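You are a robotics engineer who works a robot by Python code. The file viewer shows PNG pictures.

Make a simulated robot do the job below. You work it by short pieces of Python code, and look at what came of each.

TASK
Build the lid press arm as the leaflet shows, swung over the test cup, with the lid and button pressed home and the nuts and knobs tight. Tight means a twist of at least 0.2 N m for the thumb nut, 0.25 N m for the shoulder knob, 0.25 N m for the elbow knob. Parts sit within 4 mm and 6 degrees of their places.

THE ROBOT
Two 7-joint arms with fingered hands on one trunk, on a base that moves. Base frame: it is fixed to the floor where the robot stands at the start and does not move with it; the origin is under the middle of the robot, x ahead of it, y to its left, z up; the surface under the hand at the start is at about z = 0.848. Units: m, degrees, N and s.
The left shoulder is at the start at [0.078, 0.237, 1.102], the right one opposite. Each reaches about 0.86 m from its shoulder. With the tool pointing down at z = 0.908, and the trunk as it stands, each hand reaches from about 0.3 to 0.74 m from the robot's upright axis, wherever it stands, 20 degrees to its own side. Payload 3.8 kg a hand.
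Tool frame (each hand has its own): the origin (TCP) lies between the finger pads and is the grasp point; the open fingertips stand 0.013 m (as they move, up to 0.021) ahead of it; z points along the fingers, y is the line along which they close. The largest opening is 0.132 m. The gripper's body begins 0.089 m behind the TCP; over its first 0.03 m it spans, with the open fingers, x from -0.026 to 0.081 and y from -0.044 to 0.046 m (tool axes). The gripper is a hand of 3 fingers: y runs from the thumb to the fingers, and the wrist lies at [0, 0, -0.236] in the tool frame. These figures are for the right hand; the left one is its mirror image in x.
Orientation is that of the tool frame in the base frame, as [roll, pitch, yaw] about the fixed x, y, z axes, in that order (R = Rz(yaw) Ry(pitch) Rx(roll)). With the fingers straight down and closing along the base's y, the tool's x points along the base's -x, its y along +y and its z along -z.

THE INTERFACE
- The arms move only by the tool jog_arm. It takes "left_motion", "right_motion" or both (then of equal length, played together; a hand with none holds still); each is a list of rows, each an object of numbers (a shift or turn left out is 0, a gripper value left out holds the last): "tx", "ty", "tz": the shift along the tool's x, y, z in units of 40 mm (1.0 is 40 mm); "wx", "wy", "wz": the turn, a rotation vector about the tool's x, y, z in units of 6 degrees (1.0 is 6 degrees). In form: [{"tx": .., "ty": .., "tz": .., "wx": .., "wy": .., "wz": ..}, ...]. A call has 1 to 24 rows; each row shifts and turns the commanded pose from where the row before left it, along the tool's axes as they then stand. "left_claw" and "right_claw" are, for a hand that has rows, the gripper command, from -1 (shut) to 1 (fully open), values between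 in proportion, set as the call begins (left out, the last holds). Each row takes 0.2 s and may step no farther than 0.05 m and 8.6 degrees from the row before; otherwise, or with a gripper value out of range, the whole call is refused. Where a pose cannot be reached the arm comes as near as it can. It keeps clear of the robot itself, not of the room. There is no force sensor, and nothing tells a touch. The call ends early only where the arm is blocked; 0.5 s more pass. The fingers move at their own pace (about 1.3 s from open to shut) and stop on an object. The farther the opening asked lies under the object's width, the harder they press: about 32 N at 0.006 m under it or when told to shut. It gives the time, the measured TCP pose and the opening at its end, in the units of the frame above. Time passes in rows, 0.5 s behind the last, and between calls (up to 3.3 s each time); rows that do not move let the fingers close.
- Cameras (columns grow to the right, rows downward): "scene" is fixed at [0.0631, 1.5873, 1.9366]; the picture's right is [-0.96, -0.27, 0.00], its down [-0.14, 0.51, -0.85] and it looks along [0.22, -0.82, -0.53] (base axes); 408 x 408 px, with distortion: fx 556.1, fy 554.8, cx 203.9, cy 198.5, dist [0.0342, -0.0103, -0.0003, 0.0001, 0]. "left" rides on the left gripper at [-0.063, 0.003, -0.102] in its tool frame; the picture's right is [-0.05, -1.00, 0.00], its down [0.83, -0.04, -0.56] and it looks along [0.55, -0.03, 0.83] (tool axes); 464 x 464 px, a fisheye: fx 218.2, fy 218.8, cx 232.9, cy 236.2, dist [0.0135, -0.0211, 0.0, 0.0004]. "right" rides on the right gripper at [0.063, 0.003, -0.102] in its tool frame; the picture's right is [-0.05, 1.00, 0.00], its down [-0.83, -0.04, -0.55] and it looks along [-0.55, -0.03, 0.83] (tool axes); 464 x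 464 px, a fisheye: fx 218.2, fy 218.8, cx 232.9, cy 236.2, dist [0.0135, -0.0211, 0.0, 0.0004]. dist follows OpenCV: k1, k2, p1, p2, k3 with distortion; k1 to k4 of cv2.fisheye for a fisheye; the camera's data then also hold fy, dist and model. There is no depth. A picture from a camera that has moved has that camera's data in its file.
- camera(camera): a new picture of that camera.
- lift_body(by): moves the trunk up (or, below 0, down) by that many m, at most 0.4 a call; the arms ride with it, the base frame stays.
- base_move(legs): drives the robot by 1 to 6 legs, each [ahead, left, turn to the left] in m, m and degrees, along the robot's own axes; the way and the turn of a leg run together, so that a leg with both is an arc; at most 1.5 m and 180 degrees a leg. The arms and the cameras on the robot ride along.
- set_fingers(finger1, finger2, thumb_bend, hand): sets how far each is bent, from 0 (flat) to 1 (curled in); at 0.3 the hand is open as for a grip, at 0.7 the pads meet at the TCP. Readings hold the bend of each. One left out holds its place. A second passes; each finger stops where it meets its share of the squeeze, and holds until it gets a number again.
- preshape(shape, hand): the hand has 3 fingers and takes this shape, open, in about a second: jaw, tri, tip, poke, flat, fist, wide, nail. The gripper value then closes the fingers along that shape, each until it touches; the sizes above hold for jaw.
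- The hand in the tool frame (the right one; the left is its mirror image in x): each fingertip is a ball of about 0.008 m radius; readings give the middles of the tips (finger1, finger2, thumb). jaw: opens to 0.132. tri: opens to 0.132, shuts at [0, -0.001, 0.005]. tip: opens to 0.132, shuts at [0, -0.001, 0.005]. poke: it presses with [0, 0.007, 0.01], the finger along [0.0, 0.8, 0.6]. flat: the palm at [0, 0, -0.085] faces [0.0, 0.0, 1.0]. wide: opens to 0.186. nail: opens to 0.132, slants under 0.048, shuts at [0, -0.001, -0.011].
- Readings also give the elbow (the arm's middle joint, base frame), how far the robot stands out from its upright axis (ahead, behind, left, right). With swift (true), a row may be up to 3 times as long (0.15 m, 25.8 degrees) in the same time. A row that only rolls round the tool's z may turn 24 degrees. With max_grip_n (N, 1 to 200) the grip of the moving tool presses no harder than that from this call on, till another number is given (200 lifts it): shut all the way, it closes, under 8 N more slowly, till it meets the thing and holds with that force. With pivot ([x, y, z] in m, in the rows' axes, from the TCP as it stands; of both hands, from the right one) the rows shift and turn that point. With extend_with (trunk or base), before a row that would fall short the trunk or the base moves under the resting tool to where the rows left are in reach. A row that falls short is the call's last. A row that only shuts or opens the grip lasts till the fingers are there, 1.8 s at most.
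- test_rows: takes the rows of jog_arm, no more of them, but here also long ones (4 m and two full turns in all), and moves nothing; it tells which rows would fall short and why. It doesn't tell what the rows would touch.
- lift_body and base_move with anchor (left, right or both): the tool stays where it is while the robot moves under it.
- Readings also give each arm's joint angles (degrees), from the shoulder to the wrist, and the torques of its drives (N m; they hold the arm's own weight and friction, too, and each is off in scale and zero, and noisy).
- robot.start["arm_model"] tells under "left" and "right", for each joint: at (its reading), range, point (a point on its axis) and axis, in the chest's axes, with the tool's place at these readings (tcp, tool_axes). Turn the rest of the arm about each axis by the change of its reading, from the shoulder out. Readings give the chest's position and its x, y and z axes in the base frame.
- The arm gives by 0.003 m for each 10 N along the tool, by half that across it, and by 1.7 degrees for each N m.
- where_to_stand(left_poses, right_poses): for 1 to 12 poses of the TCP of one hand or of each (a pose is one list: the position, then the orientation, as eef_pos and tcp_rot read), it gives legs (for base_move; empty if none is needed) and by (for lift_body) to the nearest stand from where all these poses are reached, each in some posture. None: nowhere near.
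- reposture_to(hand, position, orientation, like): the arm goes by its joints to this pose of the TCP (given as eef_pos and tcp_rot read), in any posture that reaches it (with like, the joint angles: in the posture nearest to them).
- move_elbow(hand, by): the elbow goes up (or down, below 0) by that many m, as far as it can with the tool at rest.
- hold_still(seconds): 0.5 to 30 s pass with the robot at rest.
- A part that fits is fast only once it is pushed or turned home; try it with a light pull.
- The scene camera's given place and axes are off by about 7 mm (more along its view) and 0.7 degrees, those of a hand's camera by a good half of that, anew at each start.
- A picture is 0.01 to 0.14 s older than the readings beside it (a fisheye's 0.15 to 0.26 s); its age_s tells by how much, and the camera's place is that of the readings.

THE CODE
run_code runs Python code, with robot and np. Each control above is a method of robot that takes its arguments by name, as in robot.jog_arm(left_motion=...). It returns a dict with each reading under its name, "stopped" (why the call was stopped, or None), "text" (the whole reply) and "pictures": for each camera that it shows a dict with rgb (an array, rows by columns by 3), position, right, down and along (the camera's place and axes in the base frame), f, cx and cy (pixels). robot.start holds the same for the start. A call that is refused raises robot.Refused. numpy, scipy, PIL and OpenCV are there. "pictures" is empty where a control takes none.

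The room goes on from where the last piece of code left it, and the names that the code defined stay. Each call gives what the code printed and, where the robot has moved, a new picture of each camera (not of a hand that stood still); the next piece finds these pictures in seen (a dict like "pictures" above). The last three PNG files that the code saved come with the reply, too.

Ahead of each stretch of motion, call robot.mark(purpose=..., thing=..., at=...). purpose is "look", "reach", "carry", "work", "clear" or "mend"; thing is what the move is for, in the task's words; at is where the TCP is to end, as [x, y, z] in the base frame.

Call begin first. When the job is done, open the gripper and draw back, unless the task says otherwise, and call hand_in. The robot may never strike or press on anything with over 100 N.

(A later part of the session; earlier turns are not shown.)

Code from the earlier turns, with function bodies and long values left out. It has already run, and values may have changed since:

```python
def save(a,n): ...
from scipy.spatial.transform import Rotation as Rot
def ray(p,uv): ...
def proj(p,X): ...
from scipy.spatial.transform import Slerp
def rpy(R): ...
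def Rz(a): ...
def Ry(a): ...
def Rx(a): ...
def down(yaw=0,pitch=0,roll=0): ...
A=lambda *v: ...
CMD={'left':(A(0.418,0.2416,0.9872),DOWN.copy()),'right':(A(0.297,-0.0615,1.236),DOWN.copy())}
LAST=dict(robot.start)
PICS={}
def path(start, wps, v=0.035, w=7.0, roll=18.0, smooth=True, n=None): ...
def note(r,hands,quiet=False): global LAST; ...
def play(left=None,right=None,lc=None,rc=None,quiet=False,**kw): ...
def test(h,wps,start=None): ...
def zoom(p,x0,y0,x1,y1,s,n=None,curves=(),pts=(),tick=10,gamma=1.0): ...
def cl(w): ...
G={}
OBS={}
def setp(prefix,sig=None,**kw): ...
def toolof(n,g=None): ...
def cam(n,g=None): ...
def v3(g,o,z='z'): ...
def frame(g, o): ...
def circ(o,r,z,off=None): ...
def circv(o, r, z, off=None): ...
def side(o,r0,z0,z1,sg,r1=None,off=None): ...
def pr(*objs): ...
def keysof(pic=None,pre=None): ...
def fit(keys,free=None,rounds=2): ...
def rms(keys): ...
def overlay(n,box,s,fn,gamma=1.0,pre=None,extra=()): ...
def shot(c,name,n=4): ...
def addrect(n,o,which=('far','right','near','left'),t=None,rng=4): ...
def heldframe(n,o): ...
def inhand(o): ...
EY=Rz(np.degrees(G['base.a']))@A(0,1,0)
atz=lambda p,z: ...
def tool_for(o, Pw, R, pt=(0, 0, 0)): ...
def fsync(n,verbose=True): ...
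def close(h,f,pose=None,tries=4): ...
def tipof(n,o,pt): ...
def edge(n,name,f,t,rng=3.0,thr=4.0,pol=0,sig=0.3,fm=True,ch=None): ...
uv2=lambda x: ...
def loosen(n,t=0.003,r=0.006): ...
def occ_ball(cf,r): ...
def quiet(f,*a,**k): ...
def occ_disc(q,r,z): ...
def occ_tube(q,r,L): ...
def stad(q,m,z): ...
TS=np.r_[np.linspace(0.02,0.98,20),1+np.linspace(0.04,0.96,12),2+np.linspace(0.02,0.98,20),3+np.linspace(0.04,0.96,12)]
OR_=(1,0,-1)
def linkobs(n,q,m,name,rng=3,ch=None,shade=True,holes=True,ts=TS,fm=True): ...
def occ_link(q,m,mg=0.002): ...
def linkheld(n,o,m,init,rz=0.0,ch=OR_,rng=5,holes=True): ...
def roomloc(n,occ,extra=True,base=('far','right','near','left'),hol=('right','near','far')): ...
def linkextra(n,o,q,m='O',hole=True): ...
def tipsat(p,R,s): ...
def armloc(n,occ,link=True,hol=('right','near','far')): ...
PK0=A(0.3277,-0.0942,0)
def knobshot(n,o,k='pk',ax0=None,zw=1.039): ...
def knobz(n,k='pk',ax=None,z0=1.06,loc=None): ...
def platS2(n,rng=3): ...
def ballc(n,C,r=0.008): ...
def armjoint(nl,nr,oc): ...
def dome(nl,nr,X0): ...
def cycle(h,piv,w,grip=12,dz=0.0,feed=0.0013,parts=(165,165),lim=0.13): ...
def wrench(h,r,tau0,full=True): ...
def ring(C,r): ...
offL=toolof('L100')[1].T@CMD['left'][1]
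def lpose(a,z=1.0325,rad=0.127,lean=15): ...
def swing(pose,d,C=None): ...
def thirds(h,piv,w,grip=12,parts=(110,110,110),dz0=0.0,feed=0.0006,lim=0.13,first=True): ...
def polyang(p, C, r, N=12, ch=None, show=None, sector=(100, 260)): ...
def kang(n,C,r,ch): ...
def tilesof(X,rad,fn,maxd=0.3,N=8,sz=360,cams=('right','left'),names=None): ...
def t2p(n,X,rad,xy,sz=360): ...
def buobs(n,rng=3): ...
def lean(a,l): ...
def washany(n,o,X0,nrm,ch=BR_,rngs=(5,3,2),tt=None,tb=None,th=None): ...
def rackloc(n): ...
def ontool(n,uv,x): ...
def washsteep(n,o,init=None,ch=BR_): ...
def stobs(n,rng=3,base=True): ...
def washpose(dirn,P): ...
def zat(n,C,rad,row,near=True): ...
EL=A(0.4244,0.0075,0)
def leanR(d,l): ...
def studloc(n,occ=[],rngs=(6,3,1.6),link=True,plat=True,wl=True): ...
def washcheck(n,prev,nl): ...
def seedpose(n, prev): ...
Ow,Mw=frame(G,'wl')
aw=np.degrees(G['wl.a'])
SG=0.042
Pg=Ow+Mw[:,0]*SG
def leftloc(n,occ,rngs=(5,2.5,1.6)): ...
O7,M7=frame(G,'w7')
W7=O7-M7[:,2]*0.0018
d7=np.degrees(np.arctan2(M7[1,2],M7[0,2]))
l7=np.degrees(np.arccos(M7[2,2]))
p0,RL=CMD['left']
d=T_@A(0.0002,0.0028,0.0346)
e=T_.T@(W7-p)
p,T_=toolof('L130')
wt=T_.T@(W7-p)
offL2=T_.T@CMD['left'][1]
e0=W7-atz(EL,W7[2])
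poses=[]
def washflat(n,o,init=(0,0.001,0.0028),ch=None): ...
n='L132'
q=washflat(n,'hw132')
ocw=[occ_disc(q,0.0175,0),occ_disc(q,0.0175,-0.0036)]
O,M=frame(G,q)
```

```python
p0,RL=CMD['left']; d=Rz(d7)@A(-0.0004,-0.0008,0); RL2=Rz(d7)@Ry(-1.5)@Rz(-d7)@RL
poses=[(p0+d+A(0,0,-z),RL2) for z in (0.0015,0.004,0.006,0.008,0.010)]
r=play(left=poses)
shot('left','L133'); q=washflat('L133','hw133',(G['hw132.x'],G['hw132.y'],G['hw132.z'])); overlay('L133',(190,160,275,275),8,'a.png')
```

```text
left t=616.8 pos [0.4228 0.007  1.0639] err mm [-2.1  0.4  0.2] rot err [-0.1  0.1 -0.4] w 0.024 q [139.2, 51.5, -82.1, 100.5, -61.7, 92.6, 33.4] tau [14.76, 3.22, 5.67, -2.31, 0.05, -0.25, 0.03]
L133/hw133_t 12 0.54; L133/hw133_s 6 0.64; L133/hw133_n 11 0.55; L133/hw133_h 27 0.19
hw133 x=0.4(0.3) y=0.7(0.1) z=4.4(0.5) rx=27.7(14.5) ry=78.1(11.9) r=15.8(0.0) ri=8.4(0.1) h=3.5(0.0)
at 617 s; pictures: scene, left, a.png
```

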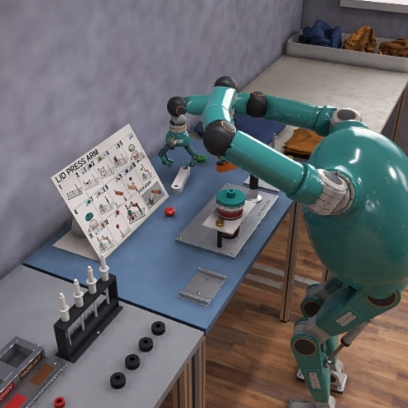

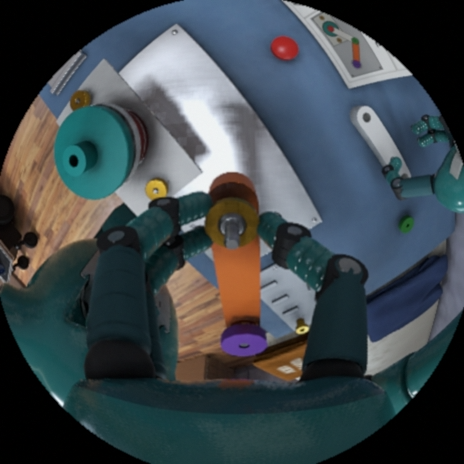

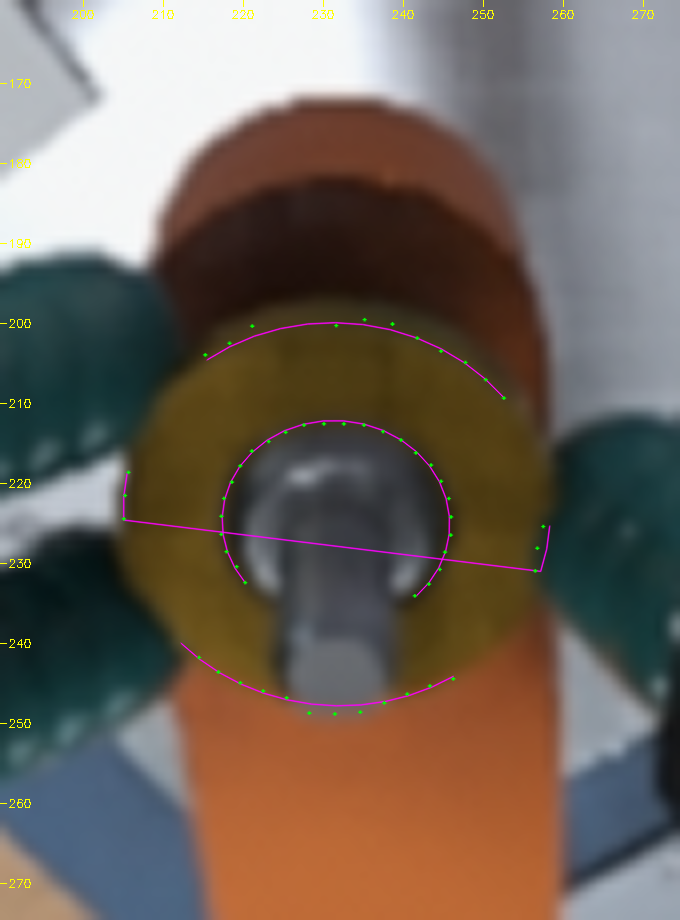

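```python
p0,RL=CMD['left']
r=play(left=[(p0-A(0,0,z),RL) for z in (0.004,0.0075)],quiet=True)
robot.mark(purpose='clear',thing='washer on the elbow stud',at=[float(v) for v in CMD['left'][0]])
r=play(left=[CMD['left']]*2,lc=cl(0.046))
shot('left','L134'); leftloc('L134',[occ_ball(lambda:atz(EL,1.040),0.0175)])
zoom(PICS['L134'],180,160,290,280,8,'a.png',[proj(cam('L134'),ring(atz(EL,z),0.0158)) for z in (1.0378,1.0413)],gamma=0.7)
```

```text
left t=619.6 pos [0.4234 0.0065 1.0562] err mm [-1.5 -0.1 -0. ] rot err [-0.2  0.  -0.4] w 0.0443 q [138.5, 51.5, -82.3, 101.2, -62.4, 91.8, 33.8] tau [14.87, 3.31, 5.3, -2.23, -0.08, -0.12, 0.01]
L134/base_far 60 0.37; L134/base_right 16 0.34; L134/base_near 7 0.33; L134/base_left 32 0.05; L134/holS_right 13 0.13; L134/holS_far 48 0.71; L134/rack_left 15 0.39; L134/olS_t 38 0.47; L134/olS_b 10 0.31; L134/st_u1 5 0.82; L134/st_u-1 6 0.15
pL134 tx=1.8(0.1) ty=-1.7(0.1) tz=1.4(0.1) rx=-1.1(0.4) ry=4.0(0.6) rz=2.4(0.6)
tcp [0.4248 0.007  1.0573] true-cmd [-0.1  0.3  1.1]
at 620 s; pictures: scene, left, a.png
```

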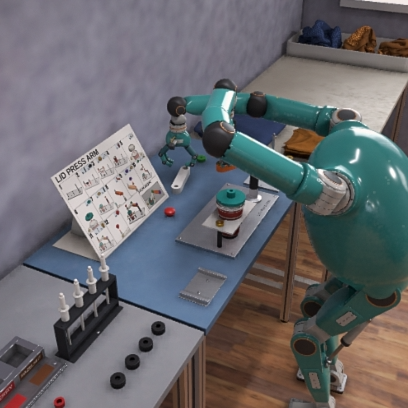

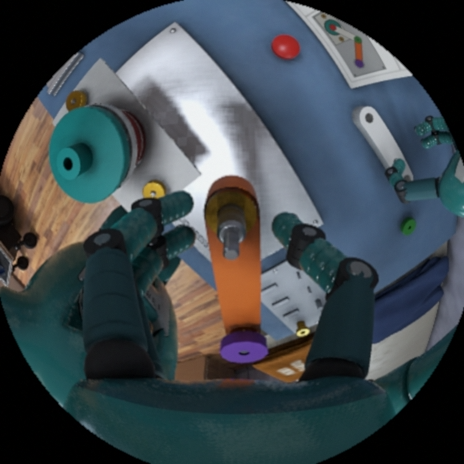

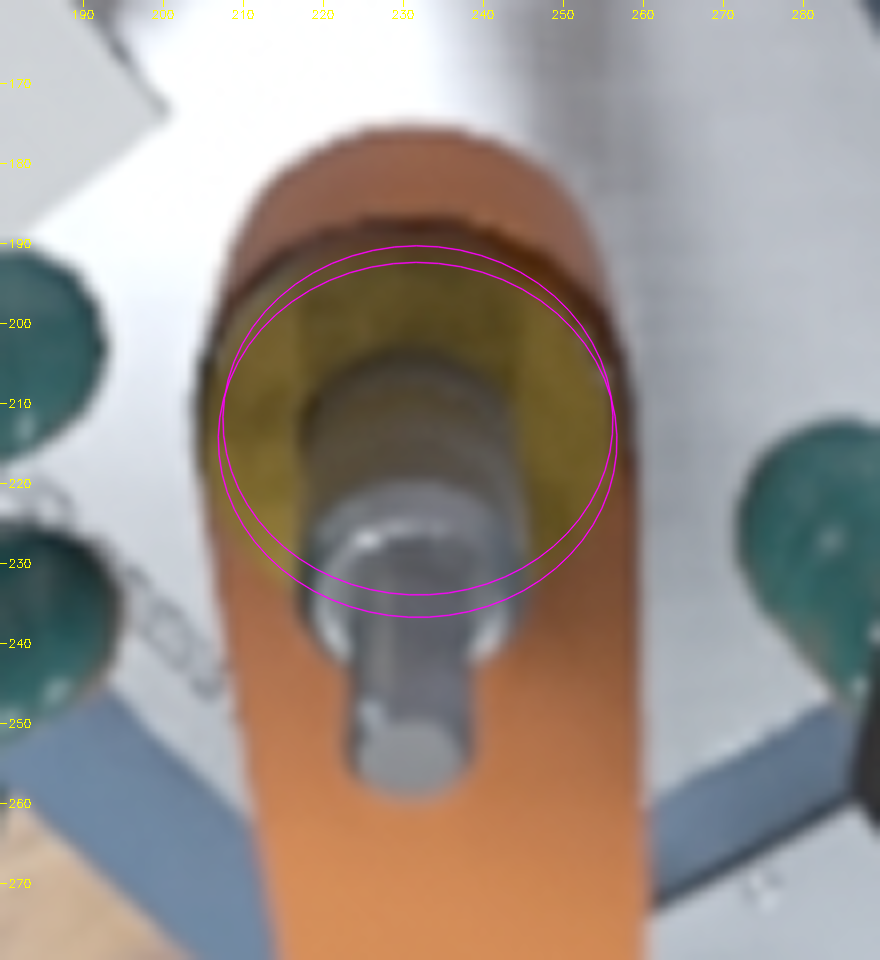

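```python
robot.mark(purpose='reach',thing='white link',at=[float(v) for v in atz(Pg,0.857)])
r=robot.preshape(shape='jaw',hand='right'); note(r,['right']); print(r['right_fingertips'])
shot('right','R135'); n='R135'; pr('wl','Wh')
quiet(roomloc,n,[],True,('far','right'),()); rms(keysof(n)); pr('p'+n)
WH_=(1,0.3,-0.3)
for r_ in (3,1.6):
    linkobs(n,'wl','Wh','wl',rng=r_); fit(keysof(n,'wl_')+[k for k in keysof(n) if k[1].startswith(('base','rack'))],free=['p'+n+'.'],rounds=2)
rms(keysof(n)); p,T_=toolof(n); print(p.round(4),CMD['right'][0].round(4))
overlay(n,(170,90,290,345),4.5,'a.png')
```

```text
right t=621.0 pos [ 0.6176 -0.1331  0.9235] err mm [-2.4 -1.2 -1.5] rot err [ 0.4  0.3 -0.4] w 0.1306 q [113.4, 35.5, -70.4, 53.4, 90.6, -95.5, 35.4] tau [17.95, 5.67, 5.28, 0.19, 0.03, -0.06, -0.04]
[[0.0114, 0.0735, 0.0047], [-0.0117, 0.073, 0.0045], [0.0004, -0.0721, 0.0042]]
wl x=618.2(0.1) y=-89.9(0.1) z=863.5(0.0) a=-1526.9(0.8)
Wh L=141.5(0.1) hw=18.5(0.0) h=22.7(0.1) r0=7.9(0.1) r1=10.7(0.1)
R135/base_far 26 0.17; R135/base_right 51 0.12; R135/rack_far 7 0.39; R135/rack_left 40 0.22; R135/wl_t 64 0.17; R135/wl_h 24 0.14; R135/wl_g 24 0.32
pR135 tx=2.8(0.1) ty=-1.8(0.1) tz=0.1(0.1) rx=-1.5(0.9) ry=4.9(0.7) rz=-1.0(0.5)
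R135/base_far 26 0.17; R135/base_right 51 0.12; R135/rack_far 7 0.39; R135/rack_left 40 0.22; R135/wl_t 64 0.17; R135/wl_h 24 0.14; R135/wl_g 24 0.32
[ 0.6209 -0.1332  0.9245] [ 0.62   -0.1319  0.925 ]
at 622 s; pictures: scene, right, a.png
```

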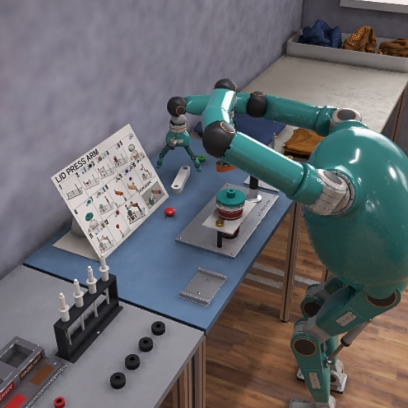

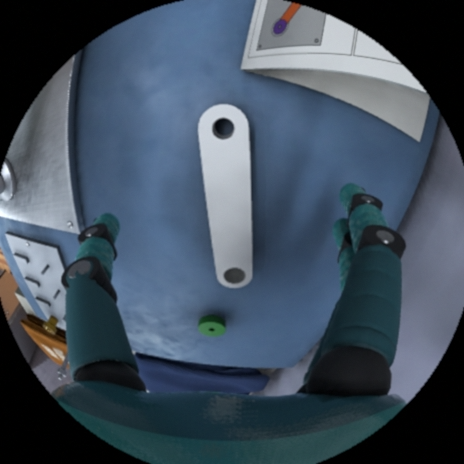

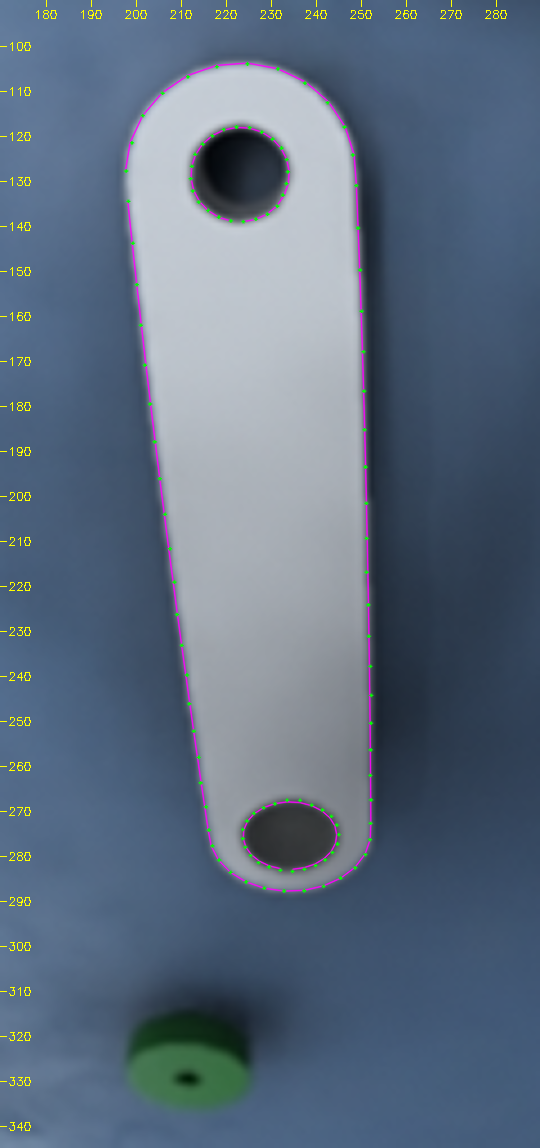

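```python
fsync('R135'); fsync('L134'); offR=toolof('R135')[1].T@CMD['right'][1]; Rg=down(aw)@offR; Pg=atz(Ow+Mw[:,0]*SG,0.8585)-down(aw)@A(0,-0.0005,0)
pl,Rl=CMD['left']
wL=[(pl+A(0,0,0.055),Rl,0.025),(A(0.41,0.12,1.135),lean(78,10)@offL),(A(0.338,0.225,1.13),lean(116,15)@offL)]
psL=path(CMD['left'],wL,w=8); psR=path(CMD['right'],[(atz(Pg,0.885),Rg,0.008),(Pg,Rg,0.006)]); print(len(psL),len(psR))
test('left',wL)
robot.mark(purpose='reach',thing='white link',at=[float(v) for v in Pg])
r=play(left=psL,right=psR,rc=cl(0.052))
shot('right','R136'); n='R136'; seedpose(n,'R135'); loosen(n); PICS[n]['occ']=[]
for r_ in (4,1.6):
    linkobs(n,'wl','Wh','wl',rng=r_); addrect(n,'base',('far','right'),rng=min(r_,3)); fit(keysof(n),free=['p'+n+'.'],rounds=2)
rms(keysof(n)); p,T_=toolof(n); print('tips in link frame',[ (Mw.T@(p+T_@A(*t)-Ow)*1e3).round(1) for t in LAST['right_fingertips']])
overlay(n,(130,70,330,350),3.5,'a.png')
```

```text
sync R135 true-cmd [ 0.91 -1.37 -0.48] [ 0.29  0.54 -0.41]
sync L134 true-cmd [-0.06  0.35  1.07] [-0.1   0.28 -0.29]
14 11
every row is in reach
left fingertips at the last pose, as now bent (base frame): [[0.304, 0.22, 1.121], [0.314, 0.2, 1.128], [0.366, 0.238, 1.125]]
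left t=624.8 pos [0.337  0.2262 1.1288] err mm [-1.   1.2 -1.2] rot err [ 0.1  0.  -0.5] w 0.0443 q [147.1, 104.8, -78.2, 127.0, -48.2, 95.3, 91.7] tau [5.68, -3.85, 3.49, -3.47, 0.03, -0.25, -0.03]
right t=624.8 pos [ 0.6167 -0.1316  0.8571] err mm [-3.8  0.3 -1.4] rot err [ 0.2  0.1 -0.5] w 0.0527 q [107.2, 34.6, -71.2, 55.7, 86.9, -89.7, 36.9] tau [18.14, 5.58, 5.52, 0.12, 0.04, -0.1, -0.01]
R136/wl_t 64 0.30; R136/wl_h 24 0.42; R136/wl_g 24 0.30; R136/base_far 11 0.13; R136/base_right 17 0.08
tips in link frame [array([ 29.7,  33.6, -10.3]), array([ 53.7,  33.6, -10.8]), array([ 41.6, -35.6,  -9.9])]
at 625 s; pictures: scene, right, left, a.png
```

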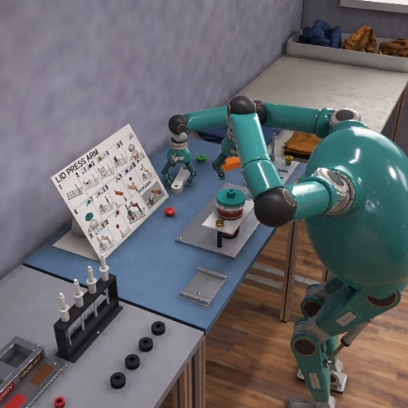

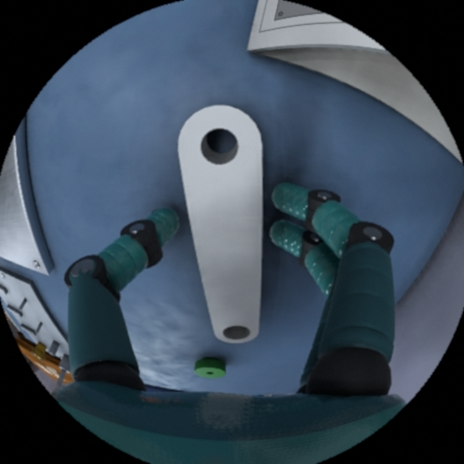

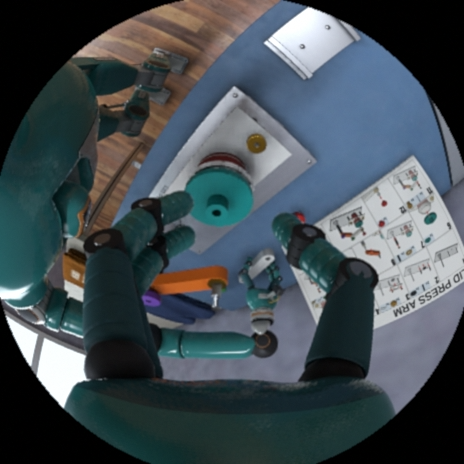

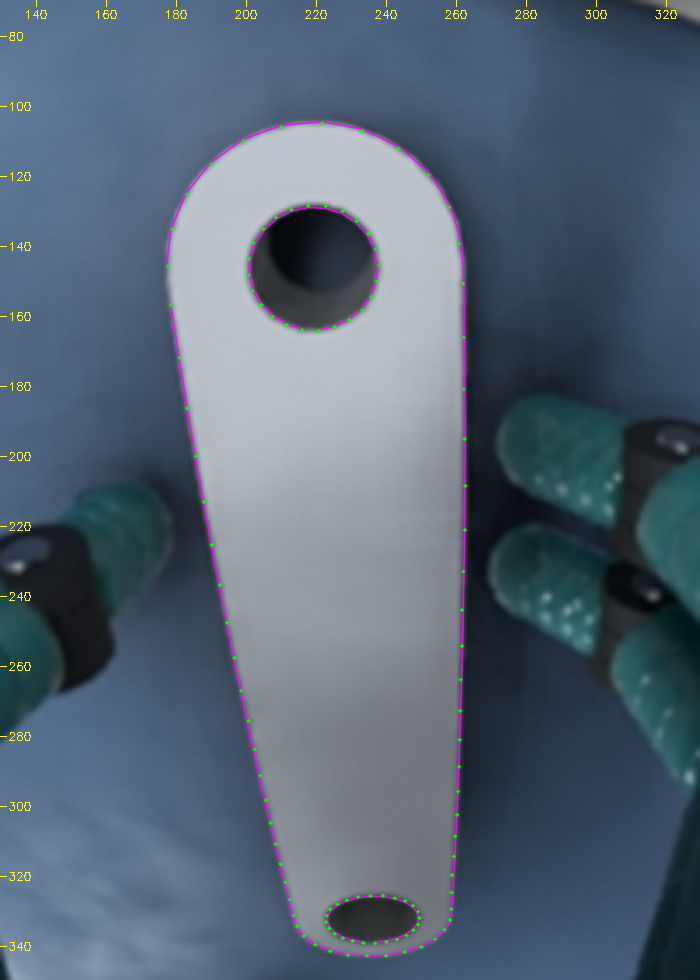

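```python
r=close('right',30)
p0,R0=CMD['right']
robot.mark(purpose='carry',thing='white link',at=[float(v) for v in p0+A(0,0,0.03)])
r=play(right=[(p0+A(0,0,d),R0) for d in (0.006,0.018,0.032)])
shot('right','R137'); q=linkheld('R137','hl137','Wh',(0.0417,0.0,-0.0055),ch=None,rng=4); linkextra('R137','hl137',q,'Wh'); fit(keysof('R137','hl137_'),free=['hl137.'],rounds=2); rms(keysof('R137','hl137_')); pr('hl137')
overlay('R137',(130,70,330,350),3.5,'a.png')
cS=cam('S98'); d=ray(cS,(130.0,124.0))[0]; s=(0.082-cS['position']@EY)/(d@EY); X=cS['position']+s*d; print('leaflet top right',X.round(3),uv2(X))
```

```text
right t=627.5 pos [ 0.6166 -0.1315  0.8571] err mm [-3.9  0.4 -1.4] rot err [ 0.1  0.1 -0.5] w 0.0327 q [107.2, 34.5, -71.2, 55.7, 86.9, -89.7, 36.9] tau [18.48, 5.93, 5.65, 0.33, 0.02, -0.06, -0.03]
tips [[0.0125, 0.0238, 0.0058], [-0.0116, 0.0244, 0.0045], [0.0, -0.0224, 0.003]]
right t=628.5 pos [ 0.6164 -0.1307  0.8892] err mm [-4.1  1.2 -1.3] rot err [ 0.2  0.1 -0.5] w 0.0327 q [110.6, 35.6, -71.9, 55.9, 89.5, -91.8, 37.0] tau [18.38, 5.92, 6.03, 0.12, 0.04, -0.14, -0.06]
R137/hl137_t 53 0.35; R137/hl137_h 24 0.49; R137/hl137_g 24 0.23
hl137 x=41.4(0.1) y=0.4(0.1) z=-6.8(0.3) rx=30.0(11.2) ry=16.9(2.0) rz=-1.9(0.8)
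R137/hl137_t 53 0.44; R137/hl137_h 24 0.42; R137/hl137_g 24 0.23; R137/hl137_hb 8 0.18
hl137 x=41.5(0.1) y=0.4(0.1) z=-7.0(0.3) rx=37.5(4.0) ry=18.3(2.0) rz=-2.2(0.7)
leaflet top right [ 0.773 -0.072  1.099] [0.7719 0.082  1.0995]
at 629 s; pictures: scene, right, a.png
```

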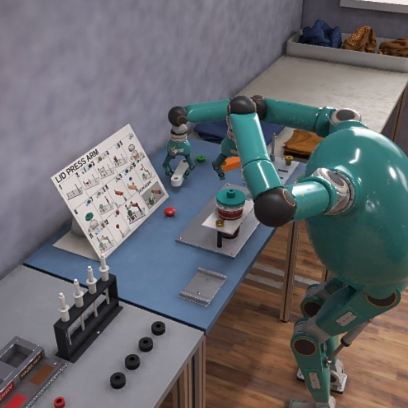

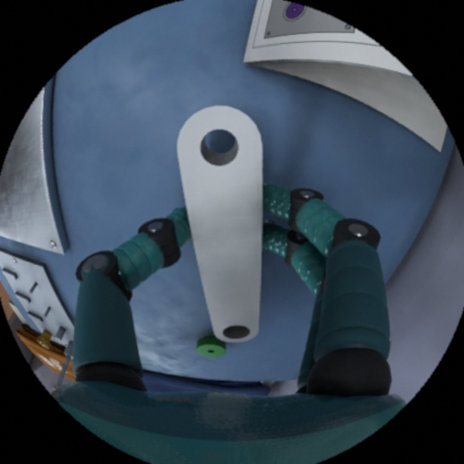

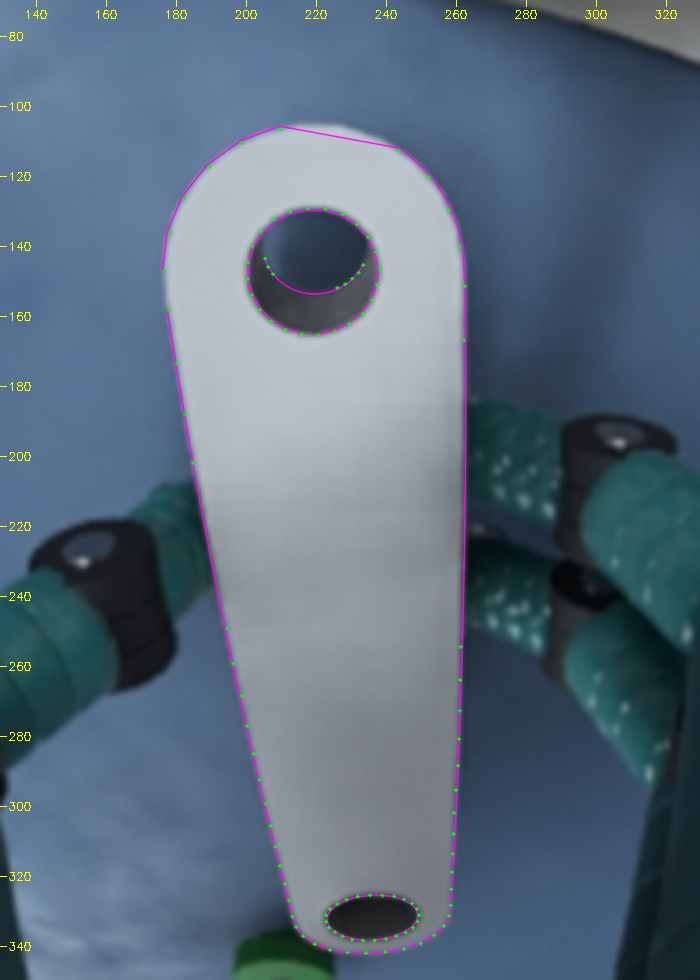

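```python
PHO=A(0.3628,0.1340,1.0185); aW=np.degrees(np.arctan2(PHO[1]-EL[1],PHO[0]-EL[0])); print('dir',aW,'dist',np.hypot(*(PHO-EL)[:2]))
t_,Mi=inhand('hl137'); pB=A(0,0,-G['Wh.h'])
def wpose(o,B,direction,tilt=0.0,roll=0.0):
    t_,Mi=inhand(o); Rn=Rz(direction)@Ry(tilt)@Rx(roll)@Mi.T; return tool_for(o,B,Rn,pB),Rn
Ph,Rh=wpose('hl137',atz(EL,1.092),aW); print(Ph.round(4),rpy(Rh))
def at_dir(d): return Rz(d-aW)@Rh@offR
wR=[(A(0.575,-0.14,0.99),at_dir(-35)),(A(0.51,-0.075,1.095),at_dir(35)),(A(0.445,0.01,1.122),at_dir(90)),(Ph+A(0,0,0.008),Rh@offR),(Ph,Rh@offR,0.008)]
psR=path(CMD['right'],wR,w=8.2); print(len(psR))
mn=[9,9,9]
for p_,R_ in psR:
    pts=[p_+R_@(t_+Mi@A(s,0,-0.011)) for s in np.linspace(0,0.1415,8)]
    for X in pts:
        u,v,z=uv2(X); dl=(0.625+0.566*(z-0.84)-u)*0.87; mn[0]=min(mn[0],np.hypot(max(dl,0),max(0.082-v,0))-0.022)
        mn[1]=min(mn[1],np.linalg.norm(X-CMD['left'][0])-0.022-0.03); mn[2]=min(mn[2],np.hypot(max(np.hypot(*(X-EL)[:2])-0.0185-0.004,0),max(z-0.0115-1.082,0)))
print('leaflet, left hand, stud',np.round(mn,3))
rr=test('right',wR+[(Ph-A(0,0,0.05),Rh@offR)])
if 'every row is in reach' in rr['text'] and min(mn)>0.008:
    robot.mark(purpose='carry',thing='white link (over the elbow stud)',at=[float(v) for v in Ph])
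    r=play(right=psR)
    shot('right','R138'); shot('left','L138')
```

```text
dir 115.96406853823005 dist 0.140701137166691
[0.4064 0.0451 1.1084] [177.8509   1.0464 -64.1822]
27
leaflet, left hand, stud [0.038 0.044 0.01 ]
every row is in reach
right fingertips at the last pose, as now bent (base frame): [[0.388, 0.026, 1.055], [0.378, 0.048, 1.056], [0.425, 0.057, 1.055]]
right t=634.4 pos [0.4219 0.0307 1.1174] err mm [-2.6  2.  -1.6] rot err [ 0.3  0.2 -0.3] w 0.0323 q [139.7, 33.5, -71.7, 77.0, 119.0, -103.6, -118.9] tau [14.83, 6.3, 6.3, -2.46, 0.19, -0.12, 0.02]
right t=635.5 pos [0.4046 0.0471 1.1087] err mm [-1.8  2.   0.3] rot err [ 0.1 -0.  -0.3] w 0.0323 q [138.5, 31.1, -69.4, 79.4, 117.7, -103.7, -126.4] tau [13.99, 6.58, 6.1, -1.88, 0.03, -0.02, 0.01]
at 636 s; pictures: scene, right
```

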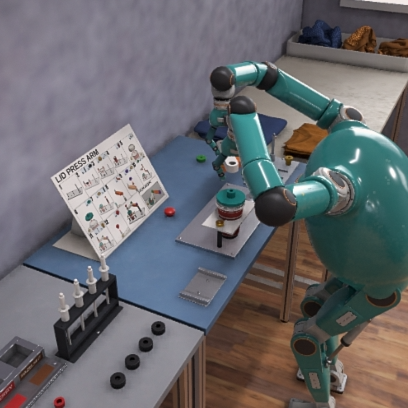

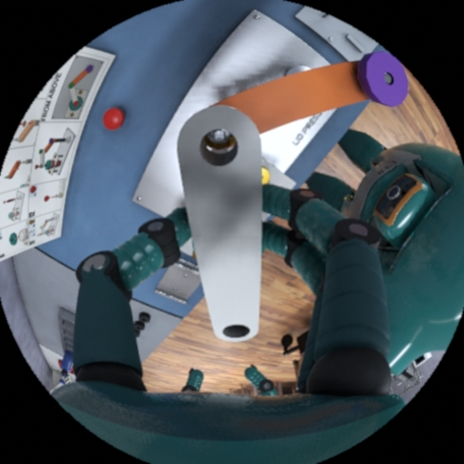

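```python
def wshot(n,prev,box=(190,112,250,172)):
    o='hl'+n[1:]; q=quiet(linkheld,n,o,'Wh',prev,ch=(0,0,1),rng=3); linkextra(n,o,q,'Wh'); fit(keysof(n,o+'_'),free=[o+'.'],rounds=2); rms(keysof(n,o+'_')); pr(o)
    occ=[occ_link(q,'Wh',0.003)]
    quiet(roomloc,n,occ+[occ_link('olS','O'),occ_tube('post@',0.019,0.2),occ_ball(lambda:atz(PK0,1.055),0.027)],extra=False,hol=())
    for r_ in (3,1.6):
        PICS[n]['occ']=occ+[occ_ball(lambda:atz(PK0,1.055),0.027)]; linkobs(n,'olS','O','olS',rng=r_,ch=OR_,holes=False,shade=False)
        fit([k for k in keysof(n) if k[1].startswith(('olS','base','rack'))],free=['p'+n+'.'],rounds=2)
    rms([k for k in keysof(n) if k[1].startswith(('olS','base','rack'))])
    O,M=frame(G,q); B_=O-M[:,2]*G['Wh.h']; a=np.degrees(np.arctan2(M[1,0],M[0,0]))
    print('hole bottom',B_.round(4),'off EL along/across',(Rz(-a)@(B_-EL)*1e3).round(2)[:2],'tilt along/across',np.degrees(Rz(-a)@M[:,2])[:2].round(2),'dir %.2f'%a,'true-cmd',((toolof(n)[0]-CMD['right'][0])*1e3).round(1),LAST['right_joint torques'])
    ex=[ring(atz(EL,z),r_) for z,r_ in ((1.0815,0.0031),(1.0617,0.0078))]
    save(np.hstack([overlay(n,box,11,None,pre=o,extra=ex,gamma=0.8),zoom(PICS[n],*box,11,gamma=0.8)]),'b.png'); return O,M
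O,M=wshot('R138','hl137')
q='hl138@R138'
seedpose('L138','L124'); quiet(roomloc,'L138',[occ_link(q,'Wh',0.003),occ_link('olS','O'),occ_disc('platS',0.05,0.997),occ_disc('cupS',0.049,0.976)],extra=False,hol=('left','far','near')); rms(keysof('L138'))
ex=[stad(q,'Wh',z)(G,None,TS) for z in (0,-0.0227)]+[circ(q,'Wh.r1',0,off=('Wh.L',0))(G,None,np.linspace(0,360,40))]
zoom(PICS['L138'],170,210,280,350,7,'a.png',[proj(cam('L138'),e) for e in ex])
```

```text
R138/hl138_t 52 0.54; R138/hl138_h 23 0.64; R138/hl138_g 24 0.19; R138/hl138_b 4 0.56; R138/hl138_hb 15 0.66
hl138 x=41.4(0.0) y=0.2(0.1) z=-7.2(0.2) rx=20.4(4.1) ry=26.1(1.6) rz=-2.6(0.7)
R138/base_far 60 0.33; R138/base_right 41 0.29; R138/base_near 23 0.11; R138/base_left 21 0.20; R138/rack_left 32 0.21; R138/olS_t 29 0.34
hole bottom [0.4239 0.0082 1.0934] off EL along/across [0.87 0.08] tilt along/across [-0.5  -1.57] dir 116.18 true-cmd [-0.2  0.6  1.9] [14.6, 6.55, 6.07, -2.06, 0.1, -0.13, -0.03]
L138/base_far 44 0.08; L138/base_right 6 0.08; L138/base_near 46 0.38; L138/base_left 59 0.24; L138/holS_left 48 0.33; L138/holS_far 20 0.18; L138/holS_near 39 0.62
at 636 s; pictures: b.png, a.png
```

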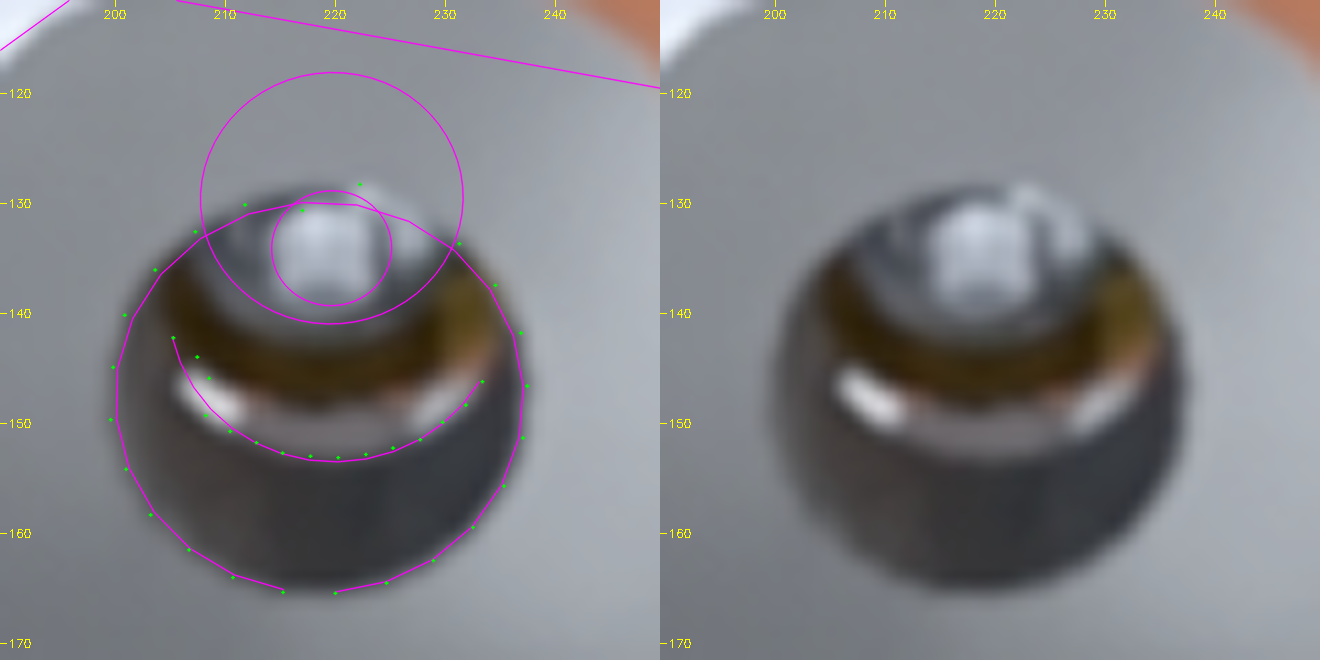

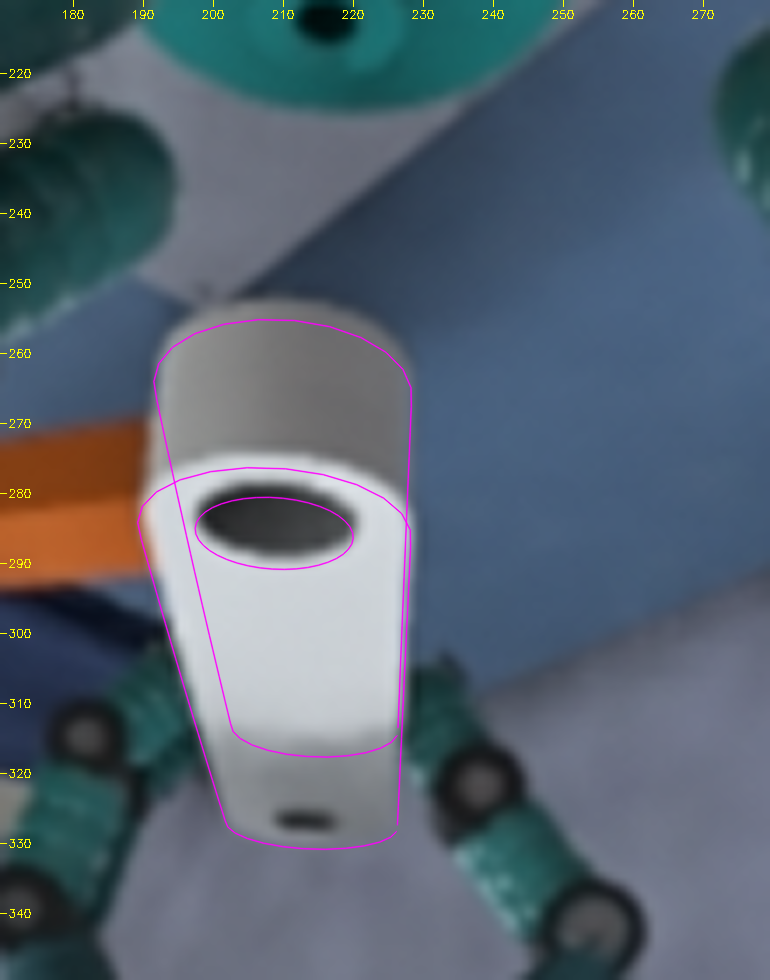

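```python
def wjoint(n,nl):
    o='hl'+n[1:]; q=o+'@'+n; PICS[nl]['occ']=[]
    for k in keysof(nl,o): del OBS[k]
    for r_ in (4,2):
        linkobs(nl,q,'Wh',o,rng=r_,shade=True,holes=True)
        for sg in (1,-1): edge(nl,o+'_v%d'%sg,side(q,'Wh.hw',-0.021,-0.002,sg,off=('Wh.L',0)),np.linspace(0,1,8),rng=r_)
        OBS.pop((nl,o+'_h'),None)
        fit(keysof(n,o+'_')+keysof(nl,o+'_'),free=[o+'.'],rounds=2)
    rms(keysof(n,o+'_')+keysof(nl,o+'_')); pr(o)
    O,M=frame(G,q); B_=O-M[:,2]*G['Wh.h']; a=np.degrees(np.arctan2(M[1,0],M[0,0]))
    print('hole bottom',B_.round(4),'off EL along/across',(Rz(-a)@(B_-EL)*1e3).round(2)[:2],'tilt along/across',np.degrees(Rz(-a)@M[:,2])[:2].round(2),'dir %.2f'%a); return O,M
O,M=wjoint('R138','L138'); overlay('L138',(170,235,250,345),8,'a.png',pre='hl138')
def studin(n,zs=1.0617):
    setp('tipE',x=(EL[0],0.002),y=(EL[1],0.002),z=(zs,0.0001),r=(0.0079,0.0001)); PICS[n]['occ']=[]
    for k in [k for k in OBS if k[1].startswith('tipE')]: del OBS[k]
    for r_ in (3,1.5):
        edge(n,'tipE_t',circv('tipE','tipE.r','tipE.z'),np.arange(115,246,10.),rng=r_,fm=False,ch=(0,0,1),pol=0); fit(keysof(n,'tipE'),free=['tipE.'],rounds=2)
    rms(keysof(n,'tipE')); pr('tipE'); return v3(G,'tipE')
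S_=studin('R138'); a=np.degrees(np.arctan2(M[1,0],M[0,0])); print('vs stud seen',(Rz(-a)@(O-M[:,2]*G['Wh.h']-S_)*1e3).round(2))
overlay('R138',(190,112,250,172),11,'b.png',gamma=0.8)
```

```text
R138/hl138_t 50 0.52; R138/hl138_h 22 0.80; R138/hl138_g 24 0.74; R138/hl138_b 4 0.91; R138/hl138_hb 14 0.77; L138/hl138_t 26 0.72; L138/hl138_b 10 1.22; L138/hl138_n 10 0.27; L138/hl138_g 24 0.46; L138/hl138_v1 8 0.41; L138/hl138_v-1 8 0.63
hl138 x=41.0(0.0) y=0.3(0.1) z=-6.2(0.2) rx=23.4(3.7) ry=26.3(1.3) rz=-0.9(0.5)
hole bottom [0.4237 0.0086 1.0924] off EL along/across [1.29 0.09] tilt along/across [-0.48 -1.41] dir 116.08
R138/tipE_t 13 0.80
tipE x=426.3(0.1) y=7.9(0.2) z=1061.7(0.1) r=7.9(0.1)
vs stud seen [ 1.8   1.93 30.73]
at 636 s; pictures: a.png, b.png
```

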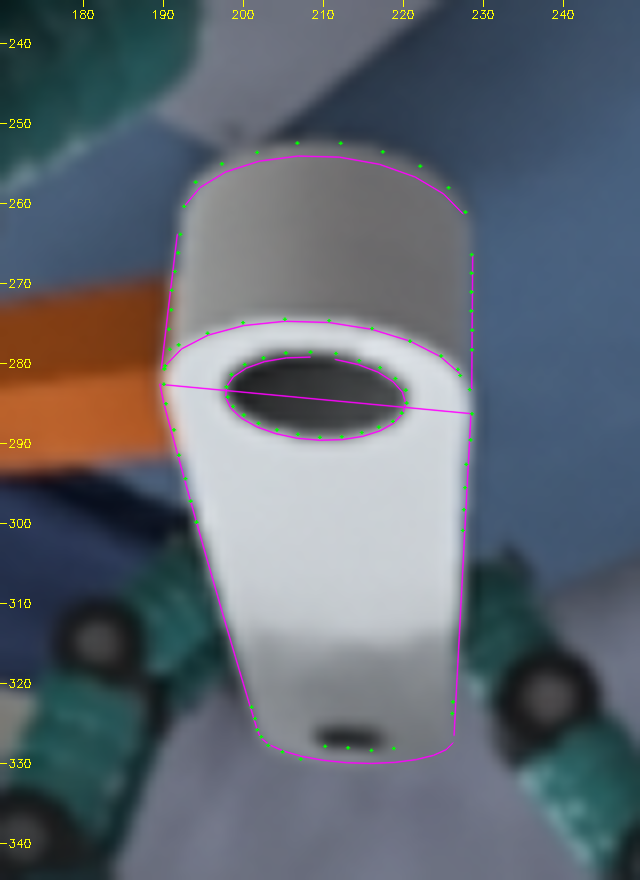

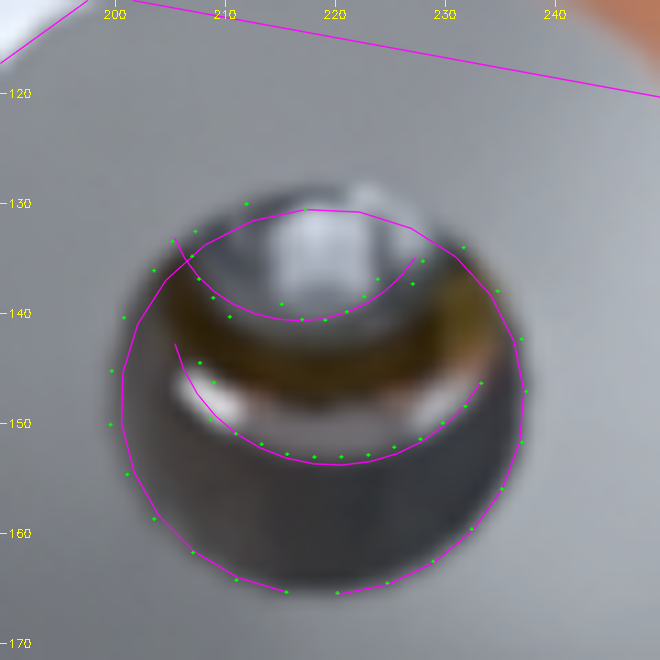

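```python
setp('Wh',r0=(0.00825,0.0001))
def wmove(n,o,dB,tilt,roll,N=3,direction=None,zs=None):
    pT,RT=toolof(n); B0,_=tipof(n,o,pB); t,Mi=inhand(o); cp,cR=CMD['right']; off=RT.T@cR
    O,M=frame(G,o+'@'+n); a=np.degrees(np.arctan2(M[1,0],M[0,0])) if direction is None else direction
    Rn=Rz(a)@Ry(tilt)@Rx(roll)@Mi.T; poses=[]; dB=Rz(a)@np.array(dB,float)
    for i,s in enumerate(np.linspace(0,1,N+1)[1:]):
        k=min(1,2*s); Rs=Slerp([0,1],Rot.from_matrix([RT,Rn]))(k).as_matrix(); Bs=B0+A(dB[0]*k,dB[1]*k,dB[2]*(s if zs is None else zs[i]))
        poses.append((tool_for(o,Bs,Rs,pB)-pT+cp,Rs@off))
    return poses
poses=wmove('R138','hl138',(-0.0004,-0.0007,-0.0255),-0.5,0.3,N=5,zs=(0.12,0.35,0.62,0.86,1.0))
robot.mark(purpose='carry',thing='white link (onto the elbow stud)',at=[float(v) for v in poses[-1][0]])
r=play(right=poses)
shot('right','R139'); shot('left','L139'); seedpose('R139','R138'); O,M=wshot('R139','hl138')
```

```text
right t=637.3 pos [0.4048 0.0476 1.0843] err mm [-2.1  2.7  1.4] rot err [ 0.2  0.3 -0.2] w 0.0321 q [137.3, 32.5, -71.1, 83.8, 116.6, -99.7, -125.1] tau [14.24, 6.19, 6.34, -2.32, 0.05, -0.08, 0.0]
R139/hl139_t 46 0.24; R139/hl139_b 3 0.41; R139/hl139_h 23 0.43; R139/hl139_g 24 0.22; R139/hl139_hb 0 0.00
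hl139 x=41.2(0.1) y=-0.3(0.0) z=-5.6(0.2) rx=3.8(8.0) ry=18.9(1.6) rz=-2.2(0.7)
R139/base_far 59 0.32; R139/base_right 37 0.28; R139/base_near 20 0.08; R139/base_left 18 0.42; R139/rack_left 27 0.23; R139/olS_t 30 0.30
hole bottom [0.4242 0.0083 1.0669] off EL along/across [ 0.78 -0.21] tilt along/across [-1.16 -1.33] dir 116.09 true-cmd [-0.5  0.3  2.6] [14.41, 5.84, 6.33, -2.26, 0.08, -0.07, -0.02]
at 638 s; pictures: scene, right, b.png
```

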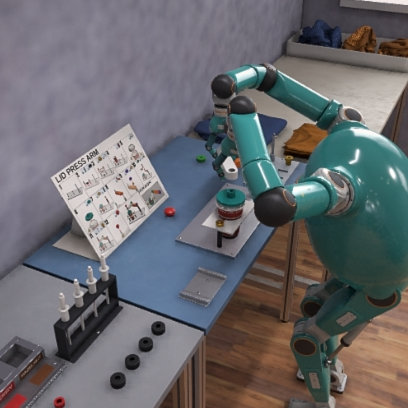

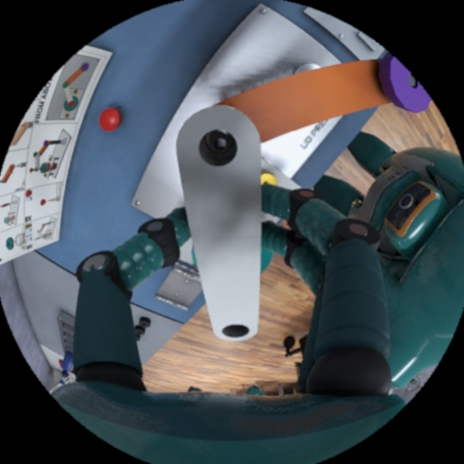

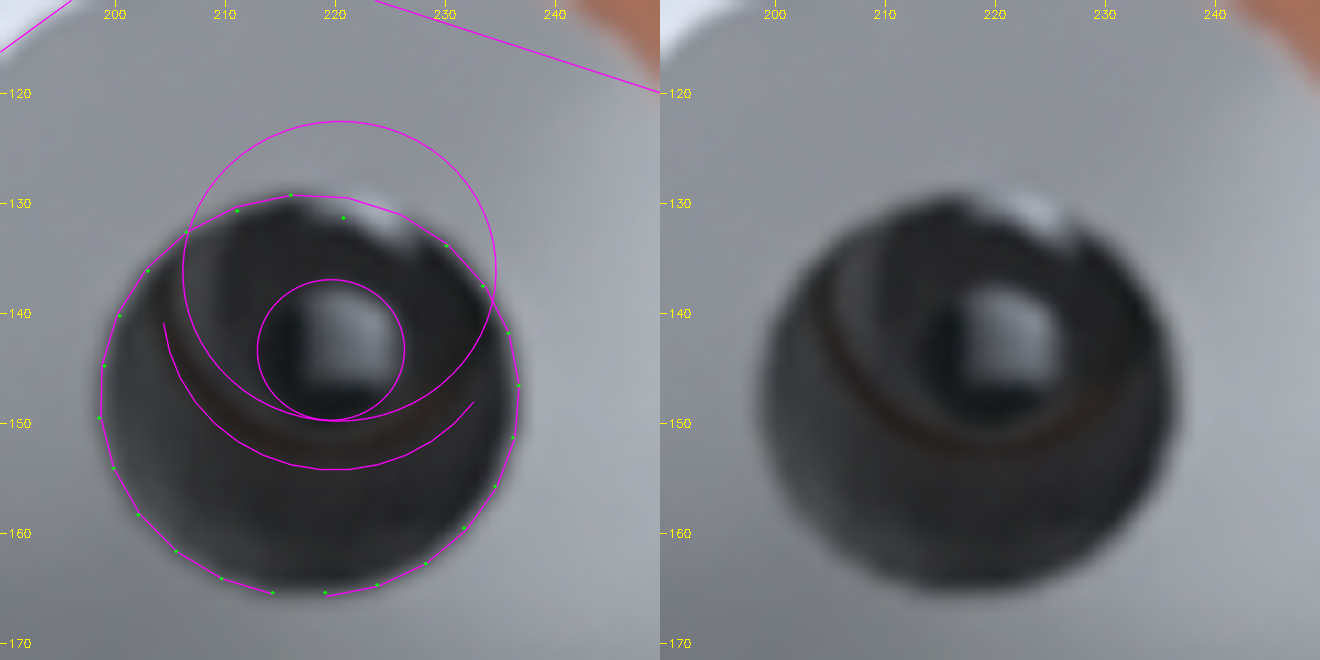

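```python
tau0=np.array(LAST['right_joint torques']); p0,R0=CMD['right']
r=play(right=[(p0-A(0,0,z),R0) for z in (0.003,0.0055,0.008)])
shot('right','R140'); x,res=wrench('right',LAST,tau0,False); print('force',x.round(1))
seedpose('R140','R139'); O,M=wshot('R140','hl139')
```

```text
right t=638.8 pos [0.404  0.0477 1.0762] err mm [-2.9  2.8  1.3] rot err [ 0.4  0.3 -0.3] w 0.0321 q [136.5, 32.5, -71.3, 84.8, 116.0, -99.0, -124.6] tau [14.16, 6.38, 6.29, -1.93, -0.01, 0.02, -0.01]
force [ 0.  -0.1 -0.5]
R140/hl140_t 47 0.24; R140/hl140_b 3 0.40; R140/hl140_h 24 0.48; R140/hl140_g 24 0.22; R140/hl140_hb 0 0.00
hl140 x=41.2(0.1) y=-0.4(0.0) z=-5.7(0.2) rx=-5.2(8.2) ry=20.2(1.6) rz=-2.1(0.7)
R140/base_far 58 0.35; R140/base_right 35 0.30; R140/base_near 19 0.11; R140/base_left 18 0.50; R140/rack_left 24 0.24; R140/olS_t 31 0.26
hole bottom [0.424  0.0084 1.0585] off EL along/across [ 0.94 -0.03] tilt along/across [-1.1  -1.84] dir 116.09 true-cmd [-0.6  0.4  2.2] [14.76, 5.78, 6.45, -2.22, 0.08, -0.06, -0.04]
at 639 s; pictures: scene, right, b.png
```

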